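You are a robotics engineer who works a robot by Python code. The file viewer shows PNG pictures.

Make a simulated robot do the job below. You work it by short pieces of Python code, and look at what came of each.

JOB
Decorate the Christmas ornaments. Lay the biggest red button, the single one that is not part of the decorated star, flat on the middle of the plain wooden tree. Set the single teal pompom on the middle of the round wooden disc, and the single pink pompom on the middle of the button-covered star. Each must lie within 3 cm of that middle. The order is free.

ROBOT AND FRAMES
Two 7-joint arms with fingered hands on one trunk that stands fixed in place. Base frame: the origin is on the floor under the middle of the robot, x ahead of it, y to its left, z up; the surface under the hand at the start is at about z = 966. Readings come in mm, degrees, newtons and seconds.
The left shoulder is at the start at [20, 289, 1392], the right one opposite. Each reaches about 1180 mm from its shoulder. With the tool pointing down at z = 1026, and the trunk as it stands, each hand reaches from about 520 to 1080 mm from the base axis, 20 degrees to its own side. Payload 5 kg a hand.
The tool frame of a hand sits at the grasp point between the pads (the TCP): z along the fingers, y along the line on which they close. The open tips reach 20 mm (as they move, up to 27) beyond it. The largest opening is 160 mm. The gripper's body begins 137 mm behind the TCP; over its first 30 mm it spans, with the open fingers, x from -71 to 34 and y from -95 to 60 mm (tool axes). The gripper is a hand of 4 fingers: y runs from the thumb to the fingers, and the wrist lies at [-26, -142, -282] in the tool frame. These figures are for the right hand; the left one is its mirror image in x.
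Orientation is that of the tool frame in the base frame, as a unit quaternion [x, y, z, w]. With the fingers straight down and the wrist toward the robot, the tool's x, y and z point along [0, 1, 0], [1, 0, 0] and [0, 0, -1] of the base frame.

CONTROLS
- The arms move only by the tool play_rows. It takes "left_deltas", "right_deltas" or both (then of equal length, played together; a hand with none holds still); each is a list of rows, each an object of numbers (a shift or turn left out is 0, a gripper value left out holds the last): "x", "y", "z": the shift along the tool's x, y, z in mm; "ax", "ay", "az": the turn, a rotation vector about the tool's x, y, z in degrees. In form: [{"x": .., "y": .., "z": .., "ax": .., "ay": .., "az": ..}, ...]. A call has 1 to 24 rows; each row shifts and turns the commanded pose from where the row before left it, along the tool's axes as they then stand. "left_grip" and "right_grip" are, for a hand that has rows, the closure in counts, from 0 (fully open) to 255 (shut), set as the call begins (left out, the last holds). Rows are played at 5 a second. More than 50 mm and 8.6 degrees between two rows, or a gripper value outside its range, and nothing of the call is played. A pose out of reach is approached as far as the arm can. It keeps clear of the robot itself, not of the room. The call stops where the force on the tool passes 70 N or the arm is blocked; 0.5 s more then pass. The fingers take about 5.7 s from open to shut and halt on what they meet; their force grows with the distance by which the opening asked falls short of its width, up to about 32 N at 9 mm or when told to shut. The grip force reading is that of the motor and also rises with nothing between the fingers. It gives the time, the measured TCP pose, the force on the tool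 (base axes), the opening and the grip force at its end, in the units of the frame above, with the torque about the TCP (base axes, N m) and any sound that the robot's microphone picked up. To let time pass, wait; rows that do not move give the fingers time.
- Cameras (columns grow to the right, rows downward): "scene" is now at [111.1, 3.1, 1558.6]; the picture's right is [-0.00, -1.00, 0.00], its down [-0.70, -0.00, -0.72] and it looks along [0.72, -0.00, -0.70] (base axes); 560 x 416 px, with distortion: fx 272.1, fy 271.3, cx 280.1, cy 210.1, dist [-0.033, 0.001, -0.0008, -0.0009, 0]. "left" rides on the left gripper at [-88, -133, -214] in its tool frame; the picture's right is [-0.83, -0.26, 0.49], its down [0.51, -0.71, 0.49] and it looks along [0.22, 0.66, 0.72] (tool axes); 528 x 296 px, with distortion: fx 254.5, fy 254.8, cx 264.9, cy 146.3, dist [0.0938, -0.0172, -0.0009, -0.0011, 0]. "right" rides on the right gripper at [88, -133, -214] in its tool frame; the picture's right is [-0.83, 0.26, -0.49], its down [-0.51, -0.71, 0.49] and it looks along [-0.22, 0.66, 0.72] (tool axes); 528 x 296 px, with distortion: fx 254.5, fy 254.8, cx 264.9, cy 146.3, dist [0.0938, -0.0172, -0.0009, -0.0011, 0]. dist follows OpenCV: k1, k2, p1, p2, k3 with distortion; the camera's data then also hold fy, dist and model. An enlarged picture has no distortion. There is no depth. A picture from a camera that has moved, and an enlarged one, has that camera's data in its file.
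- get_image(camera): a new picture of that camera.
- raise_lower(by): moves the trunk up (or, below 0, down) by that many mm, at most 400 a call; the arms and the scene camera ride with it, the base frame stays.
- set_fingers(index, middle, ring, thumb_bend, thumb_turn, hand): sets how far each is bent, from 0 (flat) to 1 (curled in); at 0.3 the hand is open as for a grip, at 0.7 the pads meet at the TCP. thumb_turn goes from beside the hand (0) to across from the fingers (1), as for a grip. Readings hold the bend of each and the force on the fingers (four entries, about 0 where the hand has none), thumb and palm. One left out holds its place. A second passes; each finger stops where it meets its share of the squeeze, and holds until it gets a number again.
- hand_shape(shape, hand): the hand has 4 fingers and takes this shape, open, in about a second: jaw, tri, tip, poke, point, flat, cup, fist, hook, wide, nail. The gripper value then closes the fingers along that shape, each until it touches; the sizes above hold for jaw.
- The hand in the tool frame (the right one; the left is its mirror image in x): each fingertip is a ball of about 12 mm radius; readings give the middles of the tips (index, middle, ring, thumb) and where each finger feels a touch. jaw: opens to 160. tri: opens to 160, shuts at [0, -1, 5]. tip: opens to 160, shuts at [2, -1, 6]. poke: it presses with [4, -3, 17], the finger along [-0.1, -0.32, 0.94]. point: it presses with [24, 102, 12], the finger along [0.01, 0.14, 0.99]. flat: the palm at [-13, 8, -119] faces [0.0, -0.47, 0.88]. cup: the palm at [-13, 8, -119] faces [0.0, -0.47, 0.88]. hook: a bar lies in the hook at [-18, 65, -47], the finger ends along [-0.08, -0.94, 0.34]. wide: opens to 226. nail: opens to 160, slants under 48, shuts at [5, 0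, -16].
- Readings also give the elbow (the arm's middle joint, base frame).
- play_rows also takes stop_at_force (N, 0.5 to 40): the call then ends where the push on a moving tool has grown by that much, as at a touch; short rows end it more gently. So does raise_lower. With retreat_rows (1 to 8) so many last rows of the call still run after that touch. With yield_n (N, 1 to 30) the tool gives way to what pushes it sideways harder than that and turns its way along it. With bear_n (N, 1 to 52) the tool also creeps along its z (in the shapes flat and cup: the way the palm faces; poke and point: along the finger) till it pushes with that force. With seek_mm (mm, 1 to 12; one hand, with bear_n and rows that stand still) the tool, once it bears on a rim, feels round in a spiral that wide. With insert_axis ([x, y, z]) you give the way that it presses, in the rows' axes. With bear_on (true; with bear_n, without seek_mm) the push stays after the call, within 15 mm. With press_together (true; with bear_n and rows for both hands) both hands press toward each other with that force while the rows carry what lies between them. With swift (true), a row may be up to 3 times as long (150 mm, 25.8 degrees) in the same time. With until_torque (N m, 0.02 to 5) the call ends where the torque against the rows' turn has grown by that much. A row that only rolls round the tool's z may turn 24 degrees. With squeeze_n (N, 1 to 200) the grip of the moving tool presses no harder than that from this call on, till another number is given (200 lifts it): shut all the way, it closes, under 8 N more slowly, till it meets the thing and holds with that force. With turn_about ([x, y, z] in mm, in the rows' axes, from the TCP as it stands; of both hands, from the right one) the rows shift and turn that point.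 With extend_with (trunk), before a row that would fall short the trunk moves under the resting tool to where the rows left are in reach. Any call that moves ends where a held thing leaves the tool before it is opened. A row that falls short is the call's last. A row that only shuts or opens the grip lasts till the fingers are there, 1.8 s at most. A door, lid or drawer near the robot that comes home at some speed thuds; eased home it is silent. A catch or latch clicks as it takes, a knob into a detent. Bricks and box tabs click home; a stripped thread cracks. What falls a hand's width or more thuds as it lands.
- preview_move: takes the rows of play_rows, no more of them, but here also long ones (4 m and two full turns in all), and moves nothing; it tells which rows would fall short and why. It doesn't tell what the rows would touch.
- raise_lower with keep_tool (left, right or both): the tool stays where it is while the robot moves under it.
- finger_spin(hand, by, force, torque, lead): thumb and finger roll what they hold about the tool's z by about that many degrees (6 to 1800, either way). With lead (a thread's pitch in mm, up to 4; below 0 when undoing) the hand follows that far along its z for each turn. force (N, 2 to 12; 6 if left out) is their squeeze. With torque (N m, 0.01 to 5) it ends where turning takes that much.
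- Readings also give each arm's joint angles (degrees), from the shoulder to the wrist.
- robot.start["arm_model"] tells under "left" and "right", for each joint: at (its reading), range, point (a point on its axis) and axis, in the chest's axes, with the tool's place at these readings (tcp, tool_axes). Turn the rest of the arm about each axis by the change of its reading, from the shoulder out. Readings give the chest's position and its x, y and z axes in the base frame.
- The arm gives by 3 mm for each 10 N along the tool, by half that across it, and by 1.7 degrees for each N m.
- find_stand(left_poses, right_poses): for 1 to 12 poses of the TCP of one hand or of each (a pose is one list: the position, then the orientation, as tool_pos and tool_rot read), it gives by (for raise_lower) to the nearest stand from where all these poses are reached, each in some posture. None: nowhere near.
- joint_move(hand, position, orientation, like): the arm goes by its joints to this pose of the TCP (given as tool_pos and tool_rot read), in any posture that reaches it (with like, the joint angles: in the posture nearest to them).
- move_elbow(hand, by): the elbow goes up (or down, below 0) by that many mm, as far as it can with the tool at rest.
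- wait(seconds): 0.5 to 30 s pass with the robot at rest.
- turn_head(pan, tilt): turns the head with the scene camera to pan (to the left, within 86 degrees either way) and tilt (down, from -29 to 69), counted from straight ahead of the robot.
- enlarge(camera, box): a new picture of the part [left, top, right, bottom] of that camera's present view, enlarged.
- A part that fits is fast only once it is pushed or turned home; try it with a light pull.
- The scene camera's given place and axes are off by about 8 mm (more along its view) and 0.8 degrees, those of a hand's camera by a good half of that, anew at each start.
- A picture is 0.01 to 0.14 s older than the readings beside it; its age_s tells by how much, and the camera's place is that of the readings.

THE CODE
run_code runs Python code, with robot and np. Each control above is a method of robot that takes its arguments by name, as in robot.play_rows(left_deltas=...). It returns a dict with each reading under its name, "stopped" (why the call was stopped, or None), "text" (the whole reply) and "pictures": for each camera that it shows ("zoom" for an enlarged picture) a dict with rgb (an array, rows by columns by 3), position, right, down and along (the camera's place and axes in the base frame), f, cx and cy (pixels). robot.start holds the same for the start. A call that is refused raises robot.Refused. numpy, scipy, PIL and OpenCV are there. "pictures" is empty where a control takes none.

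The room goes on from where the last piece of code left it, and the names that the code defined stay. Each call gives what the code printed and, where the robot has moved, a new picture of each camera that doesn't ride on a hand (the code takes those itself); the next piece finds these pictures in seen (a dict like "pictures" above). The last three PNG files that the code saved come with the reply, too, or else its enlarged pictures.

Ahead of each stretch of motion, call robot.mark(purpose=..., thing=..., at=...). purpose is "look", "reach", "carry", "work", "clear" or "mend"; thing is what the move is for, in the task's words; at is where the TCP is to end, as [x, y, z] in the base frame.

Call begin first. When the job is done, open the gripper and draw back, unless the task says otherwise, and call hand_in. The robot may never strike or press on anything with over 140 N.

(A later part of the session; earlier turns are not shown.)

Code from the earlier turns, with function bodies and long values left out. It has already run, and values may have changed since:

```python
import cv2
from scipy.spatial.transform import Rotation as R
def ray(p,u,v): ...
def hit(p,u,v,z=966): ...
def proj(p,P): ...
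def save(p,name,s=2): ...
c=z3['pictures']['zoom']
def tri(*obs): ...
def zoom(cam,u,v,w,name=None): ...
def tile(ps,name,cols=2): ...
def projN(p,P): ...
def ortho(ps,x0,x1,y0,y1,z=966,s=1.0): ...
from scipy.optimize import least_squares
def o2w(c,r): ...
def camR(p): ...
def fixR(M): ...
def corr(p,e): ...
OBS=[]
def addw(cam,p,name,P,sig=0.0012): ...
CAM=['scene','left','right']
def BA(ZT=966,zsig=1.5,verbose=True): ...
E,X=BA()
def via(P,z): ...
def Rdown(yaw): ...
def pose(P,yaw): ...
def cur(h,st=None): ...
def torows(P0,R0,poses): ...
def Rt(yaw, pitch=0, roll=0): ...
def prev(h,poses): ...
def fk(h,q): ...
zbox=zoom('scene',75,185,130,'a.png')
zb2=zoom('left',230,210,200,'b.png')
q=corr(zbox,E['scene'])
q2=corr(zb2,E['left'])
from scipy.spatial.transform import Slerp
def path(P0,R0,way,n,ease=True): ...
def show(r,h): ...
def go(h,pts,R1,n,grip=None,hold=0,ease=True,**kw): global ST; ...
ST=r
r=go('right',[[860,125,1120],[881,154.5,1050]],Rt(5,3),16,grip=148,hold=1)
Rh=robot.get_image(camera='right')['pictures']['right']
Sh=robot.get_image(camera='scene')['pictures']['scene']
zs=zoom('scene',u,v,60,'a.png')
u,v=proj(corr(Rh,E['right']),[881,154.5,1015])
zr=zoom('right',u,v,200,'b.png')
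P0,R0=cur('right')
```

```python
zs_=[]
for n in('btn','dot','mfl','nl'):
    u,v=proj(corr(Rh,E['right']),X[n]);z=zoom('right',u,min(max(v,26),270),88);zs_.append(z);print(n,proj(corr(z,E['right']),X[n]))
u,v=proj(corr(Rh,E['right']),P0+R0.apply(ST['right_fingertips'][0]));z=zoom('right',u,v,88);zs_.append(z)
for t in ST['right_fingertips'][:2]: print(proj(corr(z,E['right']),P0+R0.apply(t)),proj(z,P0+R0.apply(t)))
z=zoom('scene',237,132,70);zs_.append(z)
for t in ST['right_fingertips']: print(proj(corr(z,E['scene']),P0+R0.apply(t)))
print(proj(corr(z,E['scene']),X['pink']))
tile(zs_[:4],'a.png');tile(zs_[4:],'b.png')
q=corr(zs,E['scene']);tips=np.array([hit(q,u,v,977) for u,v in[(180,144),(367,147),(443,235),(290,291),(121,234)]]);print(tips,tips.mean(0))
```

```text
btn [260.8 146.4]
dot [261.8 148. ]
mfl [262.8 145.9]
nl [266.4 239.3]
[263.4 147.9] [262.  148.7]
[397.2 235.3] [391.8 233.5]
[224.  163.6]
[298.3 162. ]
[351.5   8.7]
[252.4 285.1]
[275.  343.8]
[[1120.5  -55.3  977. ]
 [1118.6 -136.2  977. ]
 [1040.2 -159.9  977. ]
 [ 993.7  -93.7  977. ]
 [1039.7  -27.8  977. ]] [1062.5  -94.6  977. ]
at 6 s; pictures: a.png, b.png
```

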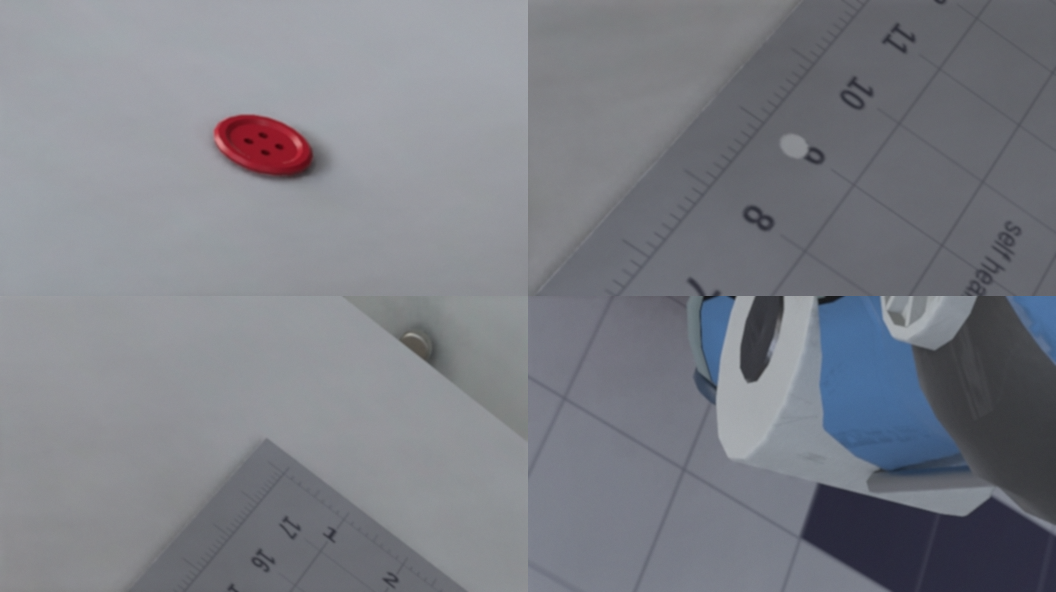

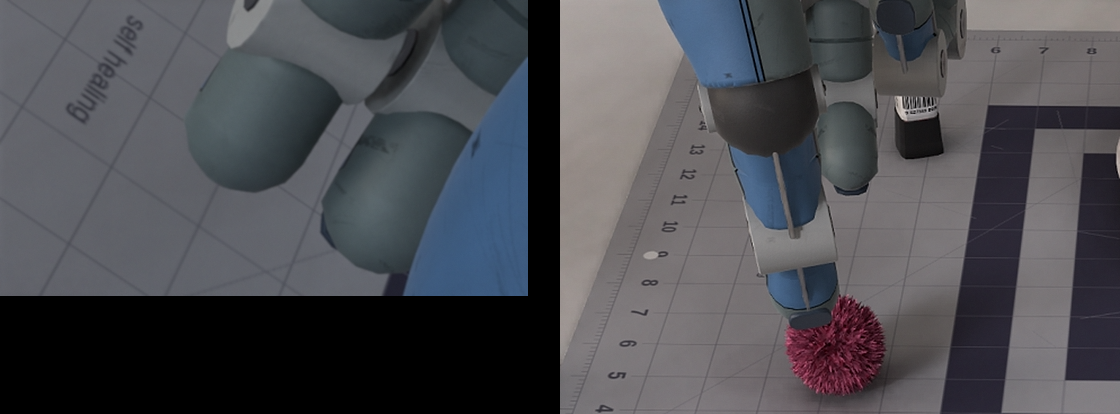

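```python
def addp(cam,z,name,u,v,sig=0.0012):
    o,d=ray(z,u,v);addw(cam,z,name,o+500*d,sig)
KNOWN={}
addp('right',zs_[0],'btn',264,143);addp('right',zs_[1],'dot',793.5-528,145.5);addp('right',zs_[2],'mfl',267,438-296);addp('right',zs_[3],'nl',802-528,537-296);addp('right',zr,'pink',234.5,171);addp('right',Rh,'teal',69.3,147,0.002)
tp_=[P0+R0.apply(t) for t in ST['right_fingertips']]
KNOWN.update(ri=tp_[0],rm=tp_[1],rt=tp_[3])
addp('right',zs_[4],'ri',250,128,.002);addp('right',zs_[4],'rm',383,213,.003)
addp('scene',zs_[5],'rm',288,162);addp('scene',zs_[5],'rt',243,290,.002);addp('scene',zs_[5],'pink',836-560,345);addp('scene',zs_[5],'dot',651-560,255.5)
for n,(u,v) in dict(b1=(143.5,227),b2=(288,273),b3=(200,153),b4=(279.5,233)).items(): addp('scene',zs,n,u,v)
def BA(ZT=966,zsig=1.5,verbose=True):
    names=sorted({o[2] for o in OBS})
    X0=[]
    for n in names:
        o=[o for o in OBS if o[2]==n][0];d=camR(o[1])@o[3];X0.append(KNOWN[n] if n in KNOWN else o[1]['position']+d*(970-o[1]['position'][2])/d[2])
    def f(x):
        E={c:x[6*i:6*i+6] for i,c in enumerate(CAM)};zt=x[18];X=dict(zip(names,x[19:].reshape(-1,3)));r=[]
        for c in CAM:
            k=1 if c=='scene' else .6
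            r+=list(E[c]/(k*np.array([6,6,12,.5,.5,.5])))
        for cam,pp,n,d,sig in OBS:
            q=corr(pp,E[cam]);c=camR(q).T@(X[n]-q['position']);r+=list((c/np.linalg.norm(c)-d)/sig)
        r.append((zt-ZT)/zsig)
        for n in('nl','nr','fl','dot','mnl','mfl'): r.append((X[n][2]-zt-2)/.7)
        for n in('sh','dh'): r.append((X[n][2]-zt-4)/1)
        r.append((X['btn'][2]-zt-2.5)/.7)
        for n in KNOWN:
            if n in X: r+=list((X[n]-KNOWN[n])/1.0)
        return np.array(r)
    s=least_squares(f,np.r_[np.zeros(18),ZT,np.ravel(X0)])
    E={c:s.x[6*i:6*i+6] for i,c in enumerate(CAM)};X=dict(zip(names,s.x[19:].reshape(-1,3)))
    if verbose:
        print('cost',s.cost,'zt',s.x[18]);[print(c,np.round(E[c],2).tolist()) for c in CAM];[print(n,X[n],(X[n]-KNOWN[n]) if n in KNOWN else '') for n in names]
    return E,X
E,X=BA()
q=corr(zs,E['scene']);tips=np.array([hit(q,u,v,X['b4'][2]-2) for u,v in[(180,144),(367,147),(443,235),(290,291),(121,234)]]);print(tips.mean(0))
```

```text
cost 7.181841940516646 zt 966.9512502563255
scene [-2.96, -0.59, -9.63, 0.05, -0.11, -0.08]
left [2.92, -1.47, -7.83, 0.21, 0.09, 0.07]
right [1.94, 3.39, 9.94, -0.17, 0.07, 0.19]
b1 [1034.5  -41.1  982.3] 
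b2 [998.  -97.3 981.5] 
b3 [1101.3  -67.6  981.9] 
b4 [1033.3  -96.7  980.5] 
btn [1001.1  450.4  969.4] 
dh [659.9 369.1 971.2] 
dot [987.9 249.8 969. ] 
fl [1139.4  105.   969. ] 
mfl [1229.7  269.   969.1] 
mnl [747.4 272.6 968.8] 
nl [835.3 106.7 969.1] 
nr [ 832.8 -197.5  968.9] 
pink [879.3 150.4 989.2] 
ri [ 925.7  174.6 1046.3] [0.1 0.1 0.1]
rm [ 926.   144.2 1047. ] [0.2 0.4 0. ]
rt [ 833.2  151.4 1043.1] [-0.3  0.  -0.4]
sh [700.4 127.9 971.1] 
teal [854.9 333.2 987.5] 
[1058.7  -98.7  978.5]
at 6 s; pictures: none, as the robot has not moved
```

```python
Q=Rt(5,3);G=X['pink']-Q.apply([0,1,6.5])
robot.mark(purpose='reach',thing='pink pompom',at=G.tolist())
r=go('right',[G+[0,0,25],G],Q,6,grip=160)
r=robot.play_rows(right_deltas=[{'x':0}]*8,right_grip=255,squeeze_n=4);ST=r;show(r,'right')
z=zoom('right',270,180,200,'b.png')
```

```text
t 8.8 stopped None
  tool_pos [876.9, 148.0, 996.9]
  tool_rot [0.674, 0.739, 0.021, 0.018]
  ft_force [0.0, 0.8, 0.6]
  finger_gap 58.0
  finger_force 0.1
  bend [0.55, 0.55, 0.95, 0.57, 1.0]
  finger forces [0.1, 0.1, 0.0, 0.0, 0.1, 0.0]
  fingertips [[16.1, 42.1, 6.3], [-16.0, 41.9, 5.3], [-45.3, -11.0, -86.7], [-0.3, -42.8, 5.2]]
  joint angles [111.6, -13.6, 41.1, 54.9, 102.1, 40.3, -112.7]
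t 12.1 stopped None
  tool_pos [877.1, 148.1, 996.4]
  tool_rot [0.674, 0.738, 0.02, 0.017]
  ft_force [-0.2, -0.3, -0.1]
  finger_gap 26.5
  finger_force 3.8
  bend [0.64, 0.65, 0.99, 0.63, 1.0]
  finger forces [0.8, 1.8, 0.1, 0.0, 2.8, 0.1]
  fingertips [[14.9, 24.6, 6.4], [-15.8, 22.5, 5.7], [-44.7, -8.4, -97.4], [0.7, -26.3, 4.2]]
  joint angles [111.4, -13.6, 41.2, 54.7, 102.2, 40.4, -113.0]
at 12 s; pictures: scene, b.png
```

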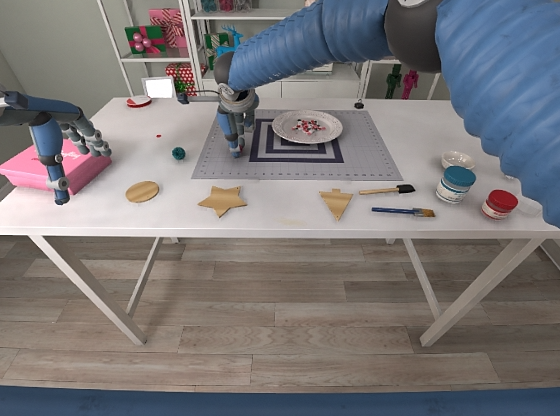

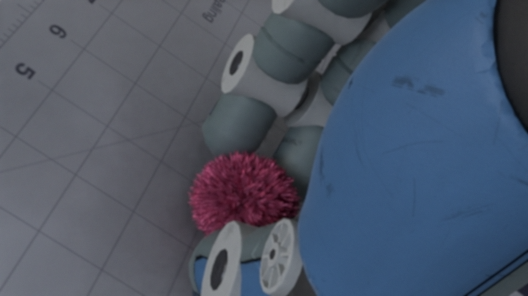

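```python
STAR=np.array([1058,-98.5,1000.5]);Qs=Rt(-18,9,16);Gs=STAR-Qs.apply([0.5,0.5,7])
robot.mark(purpose='carry',thing='pink pompom',at=Gs.tolist())
P0,_=cur('right')
r=go('right',[P0+[0,0,90],[950,0,1080],Gs+[0,0,85],Gs+[0,0,25]],Qs,16,hold=1)
if r:
    P0,R0=cur('right');B=P0+R0.apply([0.5,0.5,7])
    zr=zoom('right',270,190,200)
    Sh=robot.get_image(camera='scene')['pictures']['scene'];u,v=proj(corr(Sh,E['scene']),[1058,-98,1000]);zs2=zoom('scene',u,v,60)
    print(B,proj(corr(zr,E['right']),B),proj(corr(zs2,E['scene']),B),proj(corr(zr,E['right']),[1058.7,-98.7,981]))
    tile([zr,zs2],'a.png')
```

```text
t 15.7 stopped None
  tool_pos [1054.4, -102.2, 1033.3]
  tool_rot [0.793, 0.588, 0.156, -0.019]
  ft_force [-0.7, -0.3, 0.2]
  finger_gap 26.6
  finger_force 4.1
  bend [0.64, 0.65, 0.99, 0.63, 1.0]
  finger forces [0.5, 1.8, 0.0, 0.0, 2.3, 0.0]
  fingertips [[14.9, 24.6, 6.4], [-15.1, 22.3, 6.5], [-44.7, -8.4, -97.4], [0.7, -26.3, 4.2]]
  joint angles [104.3, 2.2, 39.0, 40.3, 104.0, 31.8, -110.5]
[1056.6 -100.4 1026.9] [246.7 173.2] [290.4 144.7] [213.1 231.7]
at 16 s; pictures: scene, a.png
```

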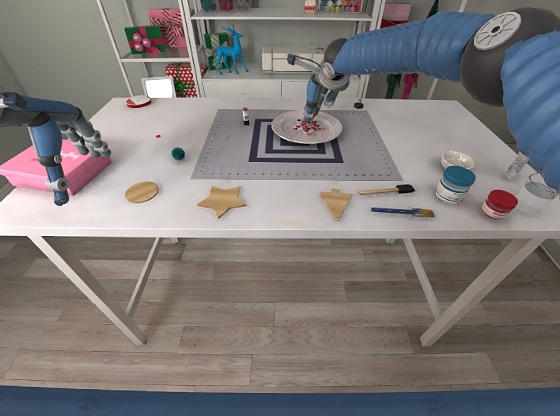

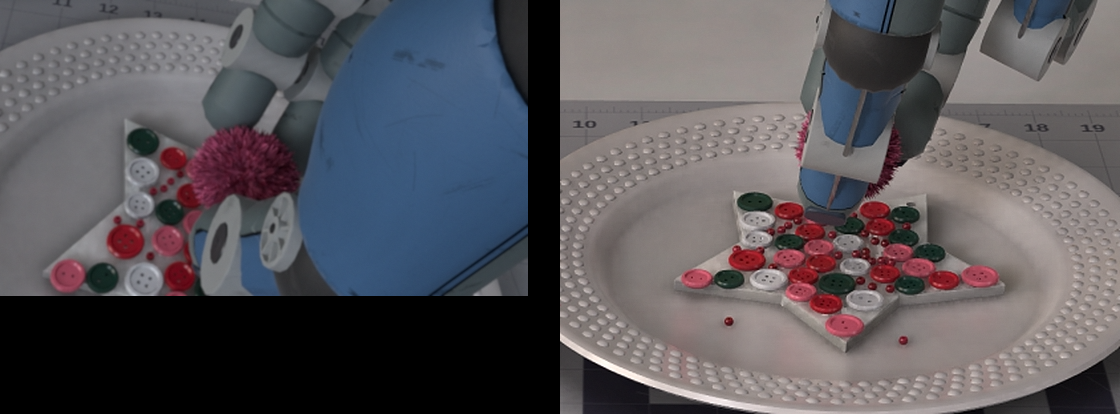

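```python
addp('right',zr,'b1',68,275);addp('right',zr,'b3',143,140.5)
E,X=BA()
print(tri((corr(zr,E['right']),243,170),(corr(zs2,E['scene']),289,150)))
q=corr(zs,E['scene']);tips=np.array([hit(q,u,v,X['b4'][2]-2) for u,v in[(180,144),(367,147),(443,235),(290,291),(121,234)]]);print(tips.mean(0))
```

```text
cost 7.295712519201205 zt 966.960604359126
scene [-2.83, -0.41, -10.13, 0.05, -0.11, -0.08]
left [2.98, -1.29, -8.14, 0.21, 0.08, 0.06]
right [1.75, 3.49, 9.55, -0.16, 0.11, 0.17]
b1 [1035.8  -41.4  981.5] 
b2 [998.4 -97.5 981.3] 
b3 [1102.3  -67.9  981.4] 
b4 [1033.7  -97.   980.2] 
btn [1001.   450.4  969.4] 
dh [659.7 369.  971.2] 
dot [987.9 249.7 969. ] 
fl [1139.6  104.9  969. ] 
mfl [1229.9  268.9  969.1] 
mnl [747.2 272.5 968.8] 
nl [835.1 106.6 969.1] 
nr [ 832.9 -197.8  968.9] 
pink [879.1 150.3 989.2] 
ri [ 925.6  174.6 1046.3] [0.1 0.1 0.1]
rm [ 926.   144.1 1047. ] [0.2 0.3 0. ]
rt [ 833.2  151.4 1043.1] [-0.2  0.  -0.4]
sh [700.3 127.8 971.1] 
teal [854.7 333.2 987.5] 
(array([1060.8, -100.6, 1022.8]), [0.1, 0.1])
[1059.3  -98.9  978.2]
at 16 s; pictures: none, as the robot has not moved
```

```python
P0,R0=cur('right')
r=go('right',[P0+[0.5,1.5,-26]],R0,6,stop_at_force=2.0)
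robot.mark(purpose='clear',thing='pink pompom',at=list(map(float,ST['right_tool_pos'])))
r=robot.play_rows(right_deltas=[{'x':0}]*3,right_grip=162);ST=r;show(r,'right')
zr=zoom('right',270,190,200);zs2=zoom('scene',u,v,60);tile([zr,zs2],'a.png')
```

```text
t 17.8 stopped stopped in row 6 (right hand): the force on the tool changed by as much as was asked; the commanded pose now lies on the row's line, as far along as the tool got
  tool_pos [1055.4, -99.2, 1007.0]
  tool_rot [0.794, 0.587, 0.156, -0.019]
  ft_force [0.3, -0.4, 0.3]
  finger_gap 26.6
  finger_force 4.1
  bend [0.64, 0.65, 0.99, 0.63, 1.0]
  finger forces [0.7, 1.9, 0.0, 0.0, 2.4, 0.1]
  fingertips [[14.9, 24.6, 6.4], [-14.6, 21.7, 5.8], [-44.7, -8.4, -97.4], [0.7, -26.3, 4.2]]
  joint angles [102.4, 1.5, 38.2, 39.5, 102.7, 30.7, -108.8]
t 19.9 stopped None
  tool_pos [1055.3, -99.1, 1006.6]
  tool_rot [0.794, 0.587, 0.156, -0.019]
  ft_force [0.1, 0.1, -1.0]
  finger_gap 59.8
  finger_force 0.0
  bend [0.56, 0.56, 0.95, 0.55, 1.0]
  finger forces [0.0, 0.0, 0.0, 0.0, 0.0, 0.0]
  fingertips [[15.1, 40.7, 5.4], [-15.5, 41.0, 6.7], [-44.7, -10.2, -86.7], [-0.7, -42.3, 3.5]]
  joint angles [102.4, 1.5, 38.2, 39.5, 102.7, 30.7, -108.8]
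at 20 s; pictures: scene, a.png
```

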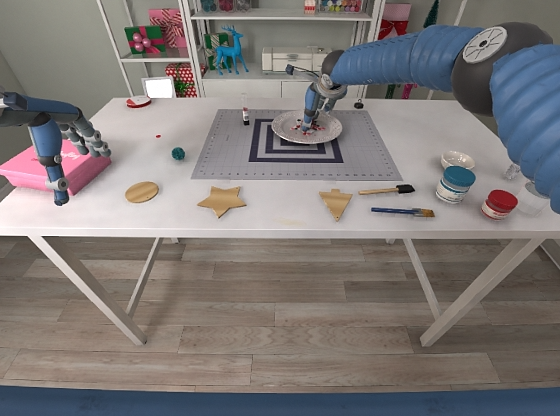

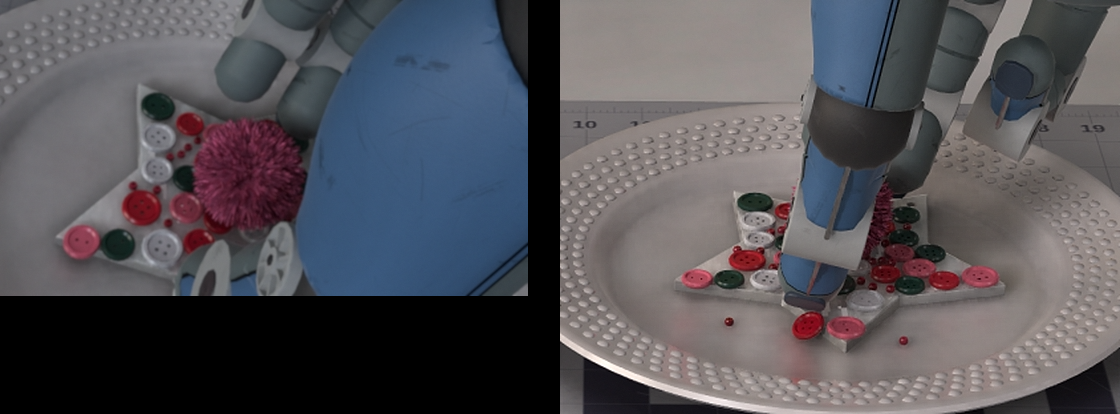

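```python
u2,v2=proj(corr(Sh,E['scene']),[1012,-88,982]);zc=zoom('scene',u2,v2,26);
Rh=robot.get_image(camera='right')['pictures']['right'];u3,v3=proj(corr(Rh,E['right']),[1020,-85,982]);zd=zoom('right',u3,min(v3,255),130)
tile([zc,zd],'a.png')
P0,R0=cur('right');print(P0+R0.apply(ST['right_fingertips'][3]))
```

```text
[1016.2  -85.9  996.6]
at 20 s; pictures: a.png
```

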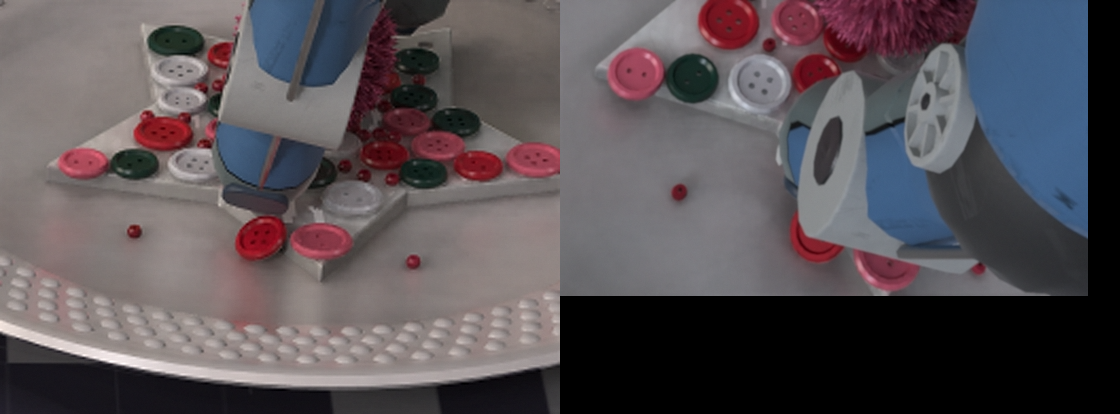

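```python
P0,R0=cur('right');T=np.array([1030,-125,1085])
robot.mark(purpose='clear',thing='pink pompom',at=T.tolist())
r=go('right',[P0+[0,0,50],P0+[0,0,72],T],R0,8,hold=1)
Sh=robot.get_image(camera='scene')['pictures']['scene']
zs3=zoom('scene',u,v+5,50)
Rh=robot.get_image(camera='right')['pictures']['right'];u3,v3=proj(corr(Rh,E['right']),[1030,-90,982]);zd=zoom('right',u3,min(v3,255),130)
u3,v3=proj(corr(Rh,E['right']),[1005,-85,978]);ze=zoom('right',u3,v3,70)
save(zs3,'a.png',2);save(zd,'b.png',2);save(ze,'c.png',2)
```

```text
t 22.9 stopped None
  tool_pos [1027.9, -123.4, 1086.1]
  tool_rot [0.794, 0.588, 0.156, -0.018]
  ft_force [0.7, -0.3, -0.2]
  finger_gap 59.8
  finger_force 0.0
  bend [0.56, 0.56, 0.95, 0.55, 1.0]
  finger forces [0.1, 0.1, 0.1, 0.1, 0.1, 0.0]
  fingertips [[15.1, 40.7, 5.4], [-15.5, 41.0, 6.7], [-44.7, -10.2, -86.7], [-0.7, -42.3, 3.5]]
  joint angles [112.6, 6.9, 38.3, 52.2, 100.6, 32.4, -105.3]
at 23 s; pictures: scene, a.png, b.png, c.png
```

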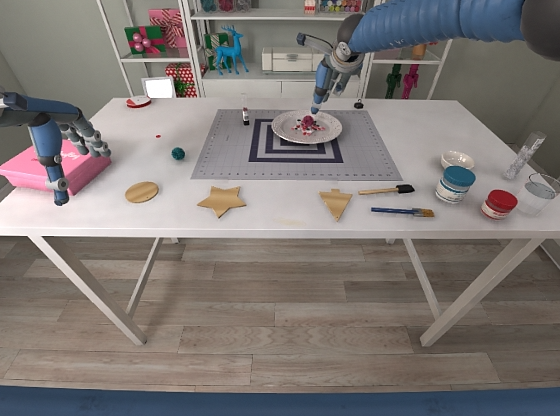

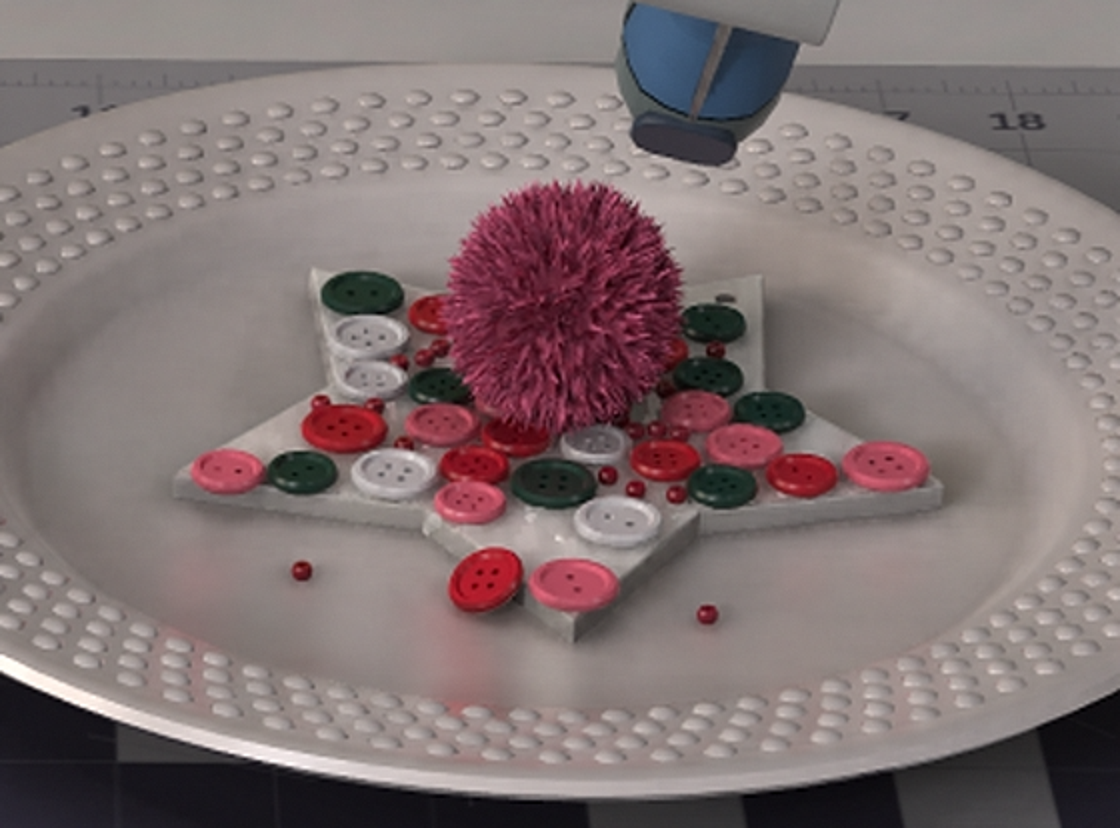

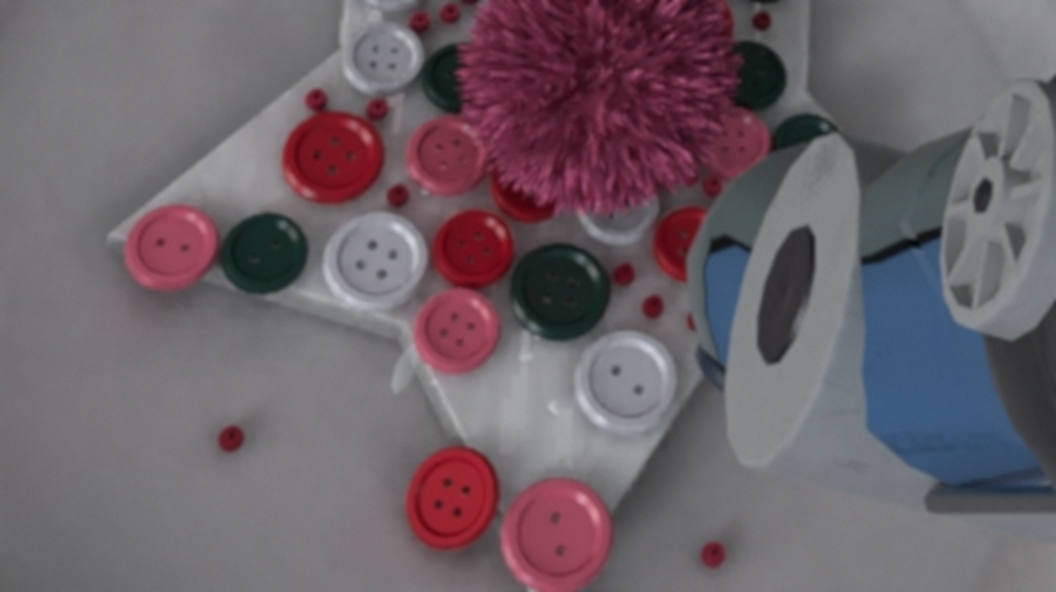

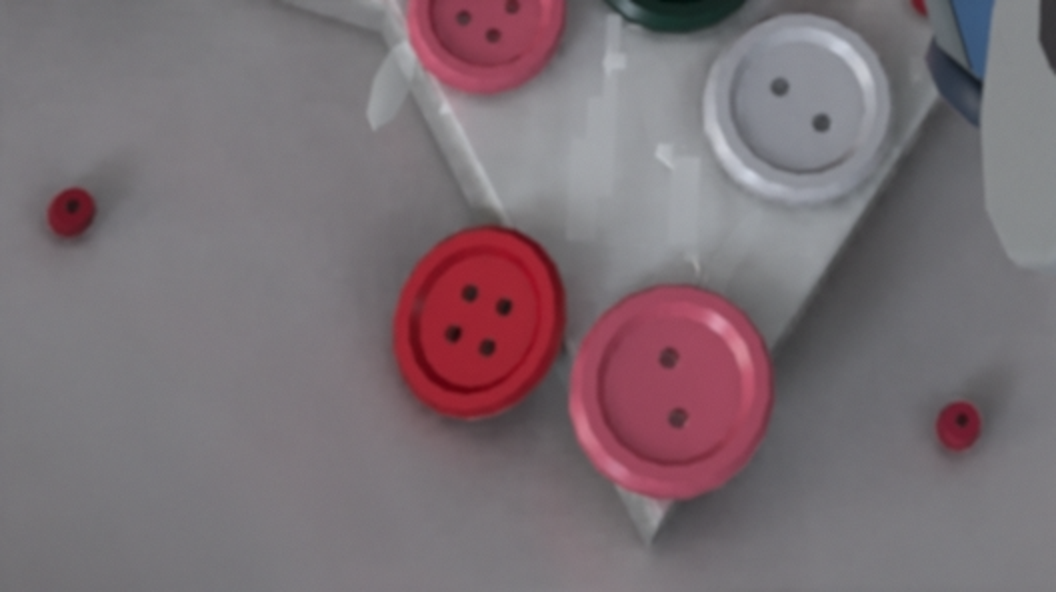

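```python
def contour(z,seed,cond):
    im=z['rgb'].astype(int);m=cond(im[...,0],im[...,1],im[...,2]).astype(np.uint8)
    m=cv2.morphologyEx(m,cv2.MORPH_OPEN,np.ones((3,3),np.uint8))
    cs,_=cv2.findContours(m,cv2.RETR_EXTERNAL,cv2.CHAIN_APPROX_NONE)
    c=max(cs,key=lambda c:cv2.pointPolygonTest(c,tuple(map(float,seed)),True))
    return c[:,0].astype(float)
red=lambda r,g,b:(r>1.9*g)&(r>1.7*b)&(r>50)
c1=contour(ze,(240,161),red);c2=contour(zs3,(243,290),lambda r,g,b:(r>2.2*g)&(r>1.9*b)&(r>50))
print(cv2.fitEllipse(c1.astype(np.float32)),cv2.fitEllipse(c2.astype(np.float32)))
qe=corr(ze,E['right']);qs=corr(zs3,E['scene']);qd=corr(zd,E['right'])
C,_=tri((qe,239.3,160),(qs,242.5,289.5));print('red',C,_)
print('pinktip',tri((qe,336.5,194),(qs,287,291.5)),'white',tri((qe,400,52),(qs,309,260)),'green',tri((qd,280,144.5),(qs,276.5,240.5)),'pink2',tri((qd,228,164.5),(qs,235,250)))
print('bead',tri((qe,36,106),(qs,151,285.5)),tri((qe,479.5,213),(qs,353.5,307)))
print('startip',tri((qe,325,271),(qs,287,312)))
print('pompom',hit(qs,282,153,1000),tri((qd,300,38),(qs,282,153)))
def fitdisc(views,C0,r0,th=2.0):
    def f(x):
        Rm=R.from_rotvec([x[3],x[4],0]);a=np.linspace(0,2*np.pi,90)
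        ring=np.stack([np.cos(a),np.sin(a),0*a],1)*x[5]
        pts=np.vstack([Rm.apply(ring+[0,0,th/2]),Rm.apply(ring-[0,0,th/2])])+x[:3];res=[]
        for i,(q,c) in enumerate(views):
            u_,v_,_=projN(q,pts);uv=np.stack([u_,v_],1)+(x[6:8] if i==1 else 0)
            b=np.linspace(0,2*np.pi,36,endpoint=False);D=np.stack([np.cos(b),np.sin(b)])
            res+=list((uv@D).max(0)-(c@D).max(0))
        return np.r_[res,x[6:8]*.1]
    s=least_squares(f,np.r_[C0,-.3,-.2,r0,0,0]);n=R.from_rotvec([s.x[3],s.x[4],0]).apply([0,0,1])
    print('centre',s.x[:3],'r',s.x[5],'normal',np.round(n,3).tolist(),'tilt',np.degrees(np.arccos(n[2])),'rms',np.sqrt(np.mean(s.fun**2)))
    return s.x[:3],n,s.x[5]
for th in(1.0,1.6,2.2): fitdisc([(qe,c1),(qs,c2)],C,7,th)
print('was at',hit(corr(zs,E['scene']),270,252,981))
```

```text
((239.2161865234375, 160.8400115966797), (82.6690902709961, 97.7293701171875), 24.440208435058594) ((242.38230895996094, 289.56927490234375), (27.925554275512695, 38.47209548950195), 58.046546936035156)
red [1003.3  -82.6  978.3] [1.1, 1.1]
pinktip (array([997.9, -97. , 980.5]), [1.1, 1.1]) white (array([1019.7, -106.2,  980.4]), [1.0, 1.0]) green (array([1032.9,  -96. ,  980.7]), [1.1, 1.1]) pink2 (array([1026. ,  -81.3,  980.8]), [1.2, 1.2])
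bead (array([1011.6,  -52.2,  975.4]), [1.1, 1.1]) (array([ 997.7, -119.9,  974.9]), [1.0, 1.0])
startip (array([987.8, -96.2, 978.5]), [1.3, 1.3])
pompom [1058.6  -99.5 1000. ] (array([1056.8,  -98.1, 1000.7]), [1.2, 1.2])
centre [1001.9  -81.1  981.9] r 6.39691708703962 normal [-0.242, 0.412, 0.878] tilt 28.53880873768776 rms 0.35532644805536157
centre [1001.6  -81.   982.8] r 6.337971857285956 normal [-0.198, 0.434, 0.879] tilt 28.506223508930603 rms 0.4217496402625928
centre [1001.3  -81.   983.5] r 6.27344845638623 normal [-0.151, 0.456, 0.877] tilt 28.686168976069897 rms 0.5198406827678024
was at [1016.8  -91.6  981. ]
at 23 s; pictures: none, as the robot has not moved
```

```python
import os
print(sorted(os.listdir('.'))[-30:])
def orth(z,cam,zz=980.7): return {'rgb':ortho([corr(z,E[cam])],980,1050,-125,-60,zz,8)}
tile([orth(c,'scene'),orth(zs,'scene'),orth(zs3,'scene'),orth(zd,'right')],'a.png')
```

```text
['.link', '.mark', '.new', '.shown', 'a.png', 'b.png', 'c.png', 'l.png', 'now.json', 'ol.png', 'or.png', 'os.png', 'pics', 'printed.txt', 'r.png', 's.png']
at 23 s; pictures: a.png
```

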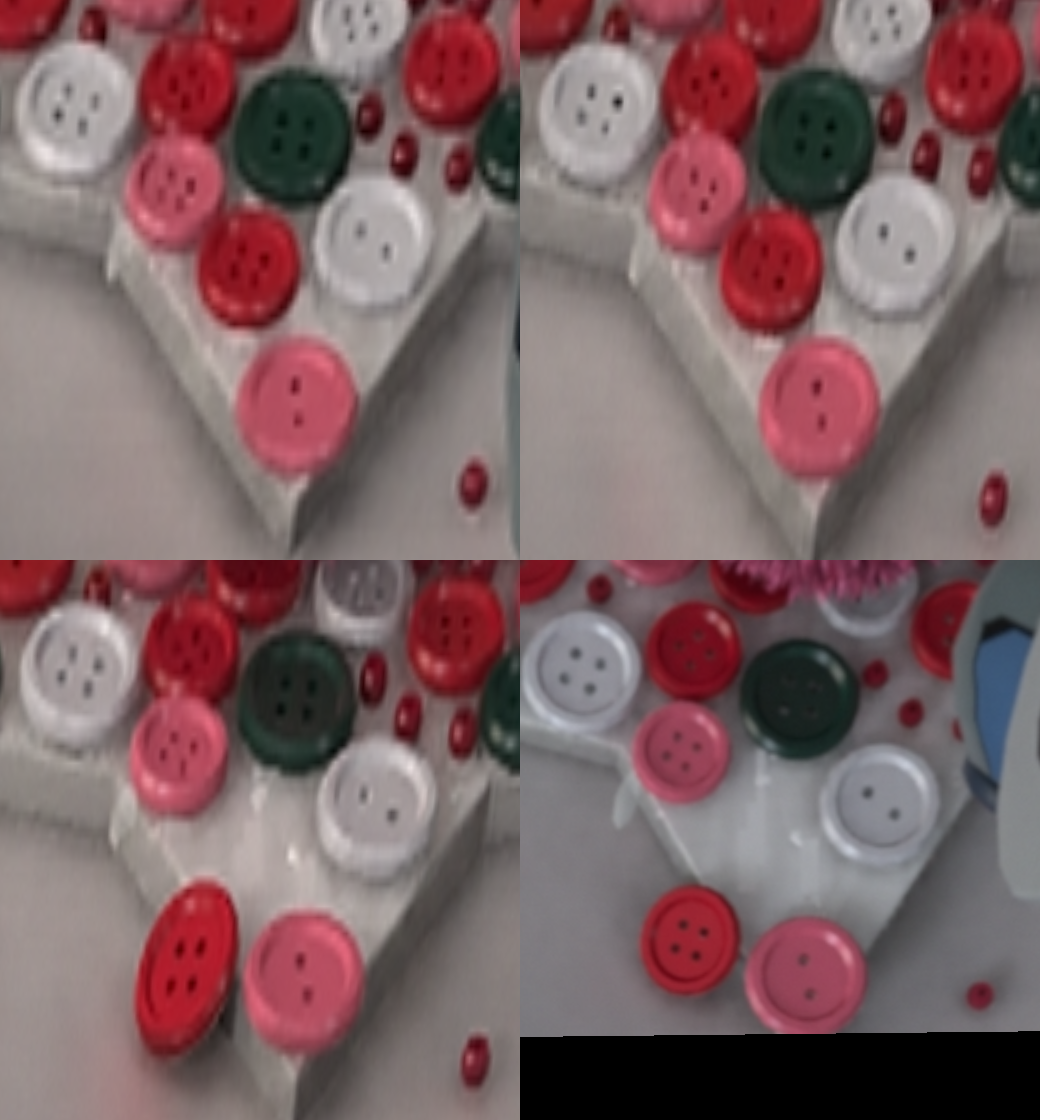

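```python
robot.mark(purpose='mend',thing='small red button of the decorated star',at=[920,-110,975])
r=robot.hand_shape(shape='point',hand='right');ST=r;show(r,'right')
Rh=robot.get_image(camera='right')['pictures']['right'];save(Rh,'r.png')
P0,Q0=cur('right');TI=P0+Q0.apply(ST['right_fingertips'][0]);print(TI)
u3,v3=proj(corr(Rh,E['right']),TI);zf=zoom('right',u3,v3,90);print(proj(corr(zf,E['right']),TI))
zg=zoom('scene',330,85,120);print(proj(corr(zg,E['scene']),TI))
save(zf,'a.png',2);save(zg,'b.png',2)
```

```text
t 24.5 stopped None
  tool_pos [1028.1, -123.0, 1086.1]
  tool_rot [0.794, 0.587, 0.156, -0.019]
  ft_force [-0.2, 0.2, -0.2]
  finger_gap 0.2
  finger_force 0.0
  bend [0.27, 0.96, 0.98, 0.96, 0.59]
  finger forces [0.1, 0.1, 0.0, 0.1, 0.0, 0.0]
  fingertips [[23.2, 102.0, -1.1], [-16.8, -13.6, -80.4], [-45.3, -16.7, -93.9], [30.9, 51.1, -43.4]]
  joint angles [112.5, 6.8, 38.5, 51.9, 100.8, 32.6, -105.7]
[1129.6 -133.4 1109. ]
[261.8 146.6]
[224.3 205.7]
at 24 s; pictures: scene, r.png, a.png, b.png
```

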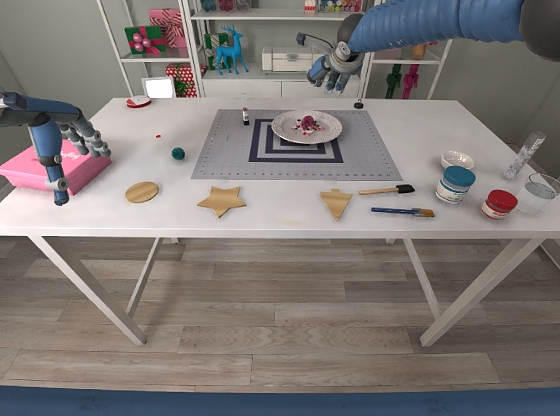

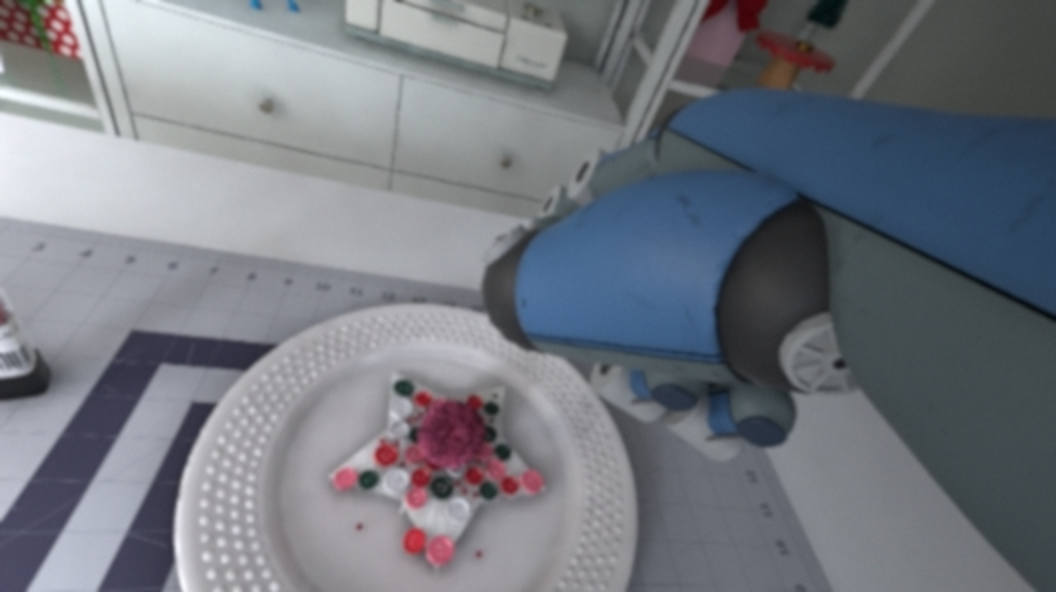

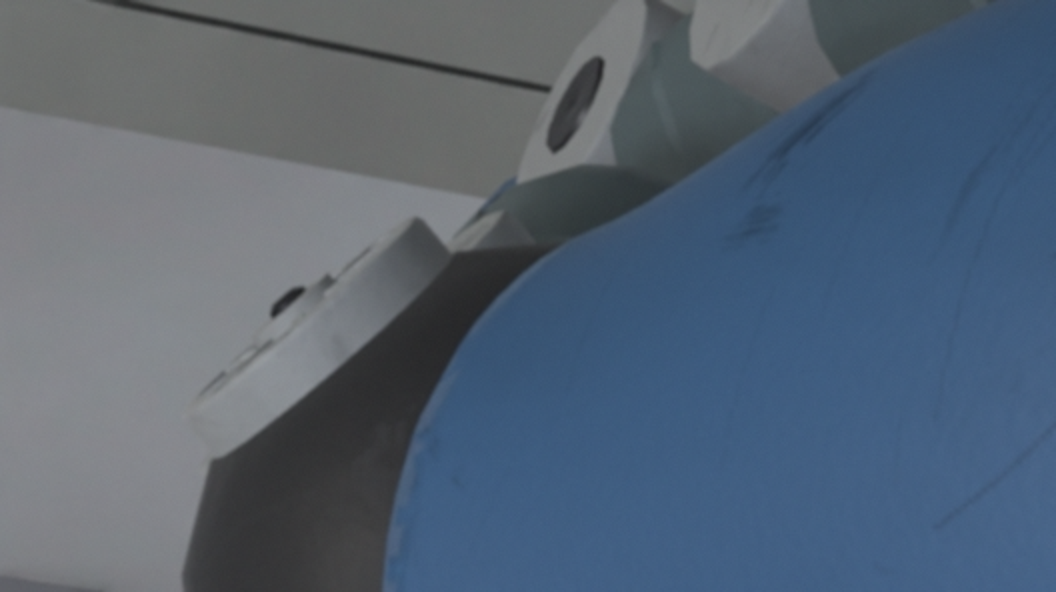

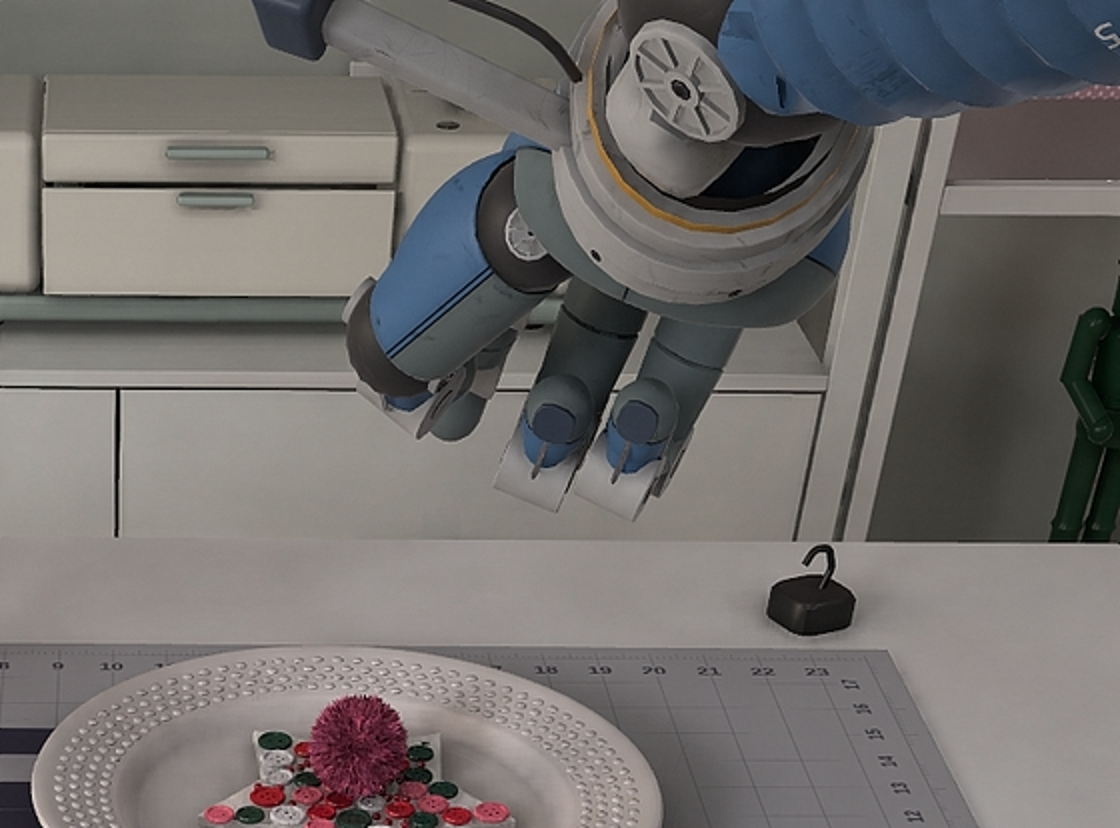

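```python
r=robot.set_fingers(index=0.21,thumb_bend=0.0,hand='right');ST=r;show(r,'right')
Rh=robot.get_image(camera='right')['pictures']['right'];save(Rh,'r.png')
P0,Q0=cur('right');TI=P0+Q0.apply(ST['right_fingertips'][0]);print(TI)
u3,v3=proj(corr(Rh,E['right']),TI);zf=zoom('right',u3,v3,90);print(proj(corr(zf,E['right']),TI))
zg=zoom('scene',325,100,120);print(proj(corr(zg,E['scene']),TI))
save(zf,'a.png',2);save(zg,'b.png',2)
```

```text
t 25.9 stopped None
  tool_pos [1029.3, -123.6, 1085.9]
  tool_rot [0.794, 0.588, 0.156, -0.018]
  ft_force [0.6, -0.6, -0.5]
  finger_gap 60.5
  finger_force 0.0
  bend [0.26, 1.0, 1.0, 0.94, 0.84]
  finger forces [0.0, 0.1, 0.0, 0.1, 0.0, 0.0]
  fingertips [[16.0, 104.1, -1.3], [-16.5, -11.7, -90.2], [-43.3, -14.9, -98.4], [34.7, 35.2, -27.4]]
  joint angles [112.5, 6.8, 38.3, 52.0, 100.7, 32.4, -105.4]
[1130.9 -141.1 1107.5]
[265.6 147. ]
[256.6 138.1]
at 26 s; pictures: scene, r.png, a.png, b.png
```

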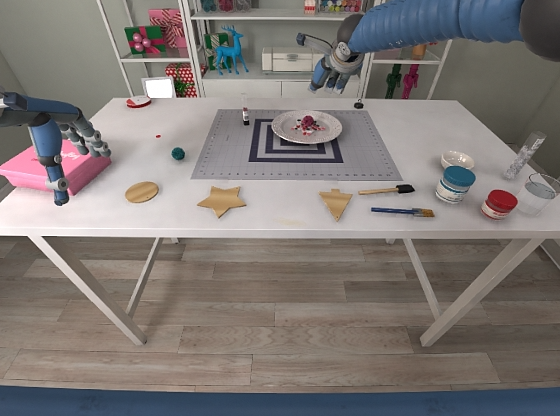

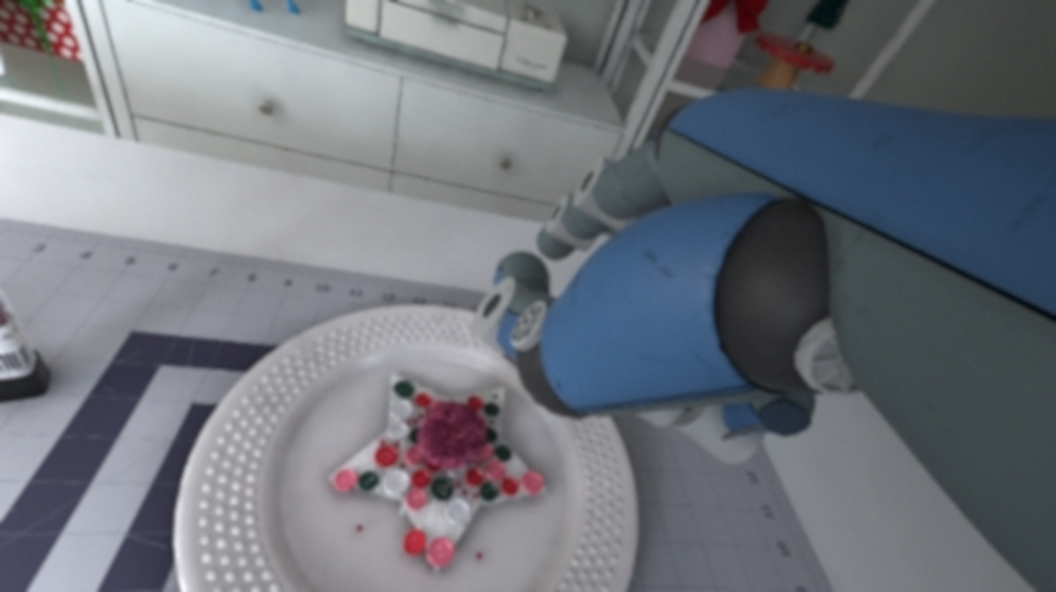

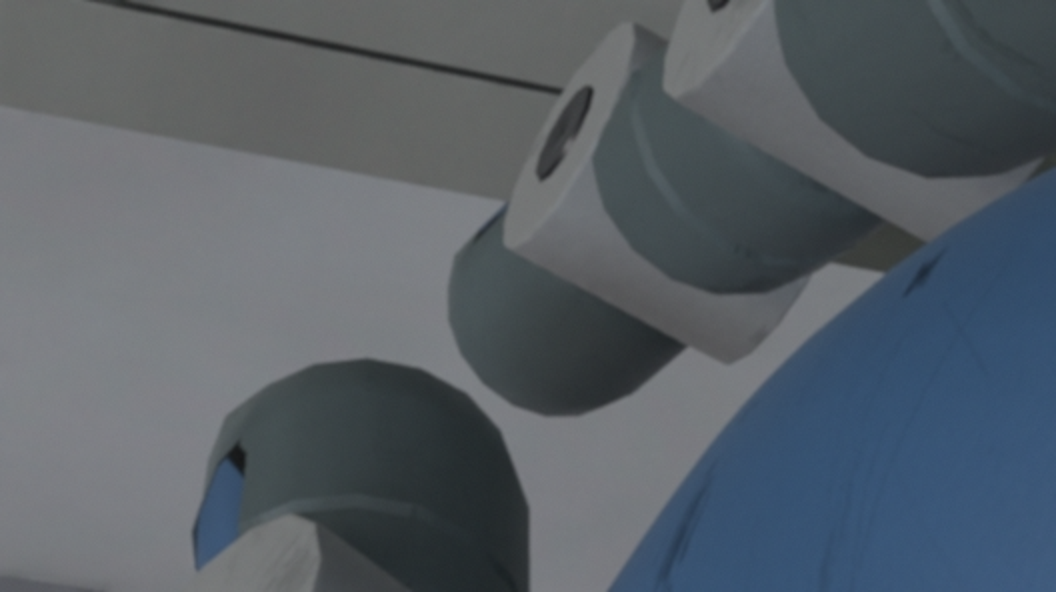

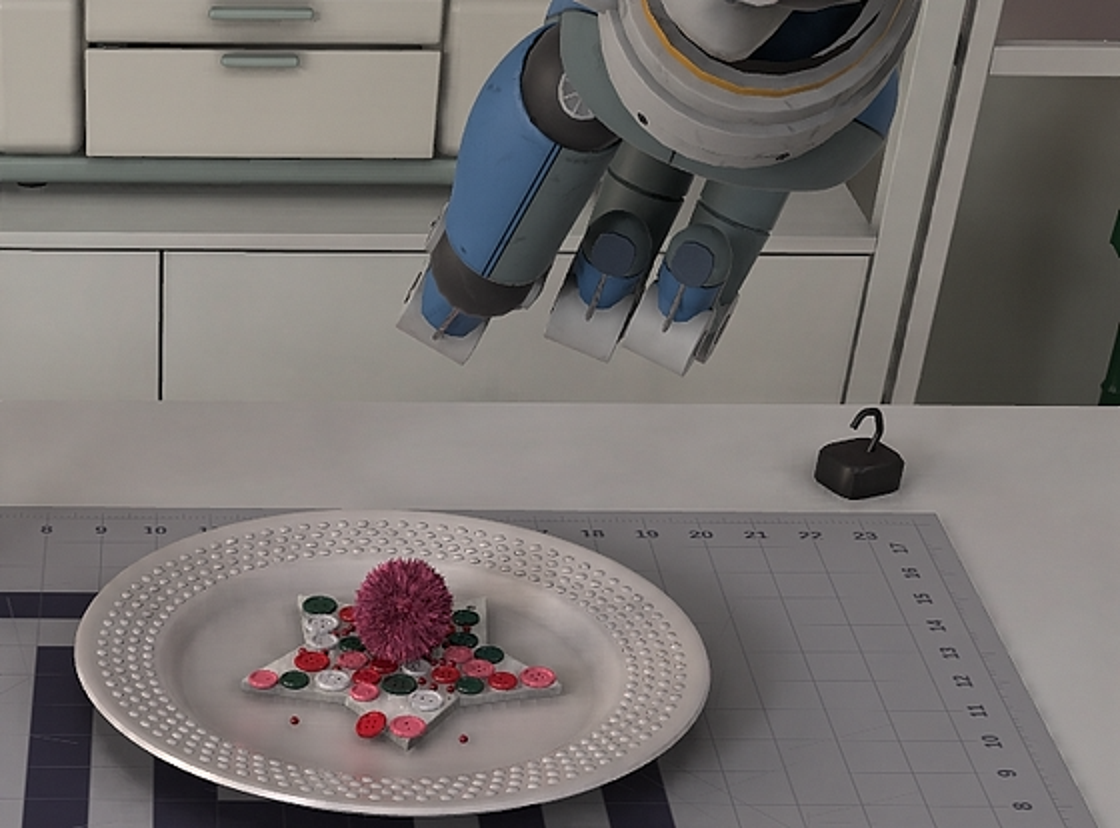

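```python
r=robot.get_image(camera='right');print(r['text']);Rh=r['pictures']['right'];save(Rh,'r.png')
print(ST['text'][:600])
```

```text
taken
time_s: 25.9
left_tool_pos: [629.0, 476.6, 1081.3]
left_tool_rot: [0.707, 0.707, -0.001, 0.0]
left_ft_force: [-0.4, -0.3, -0.2]
left_mean force: [-0.14, -0.19, -0.02]
left_wrist_torque: [0.01, 0.0, -0.02]
left_finger_gap: 159.5
left_finger_force: 0.1
left_shape: jaw
left_bend: [0.3, 0.3, 0.3, 0.3, 0.97]
left_finger forces: [0.0, 0.0, 0.0, 0.0, 0.0, 0.1]
left_fingertips: [[-10.7, 91.3, 5.0], [19.2, 92.1, 6.2], [47.8, 93.3, 0.0], [0.3, -93.6, 3.2]]
left_joint angles: [160.8, 24.6, -13.9, 117.0, -22.2, -3.3, -5.8]
left_elbow: [181.0, 483.4, 1661.2]
right_tool_pos: [1029.3, -123.6, 1085.9]
right_t
at 26 s; pictures: r.png
```

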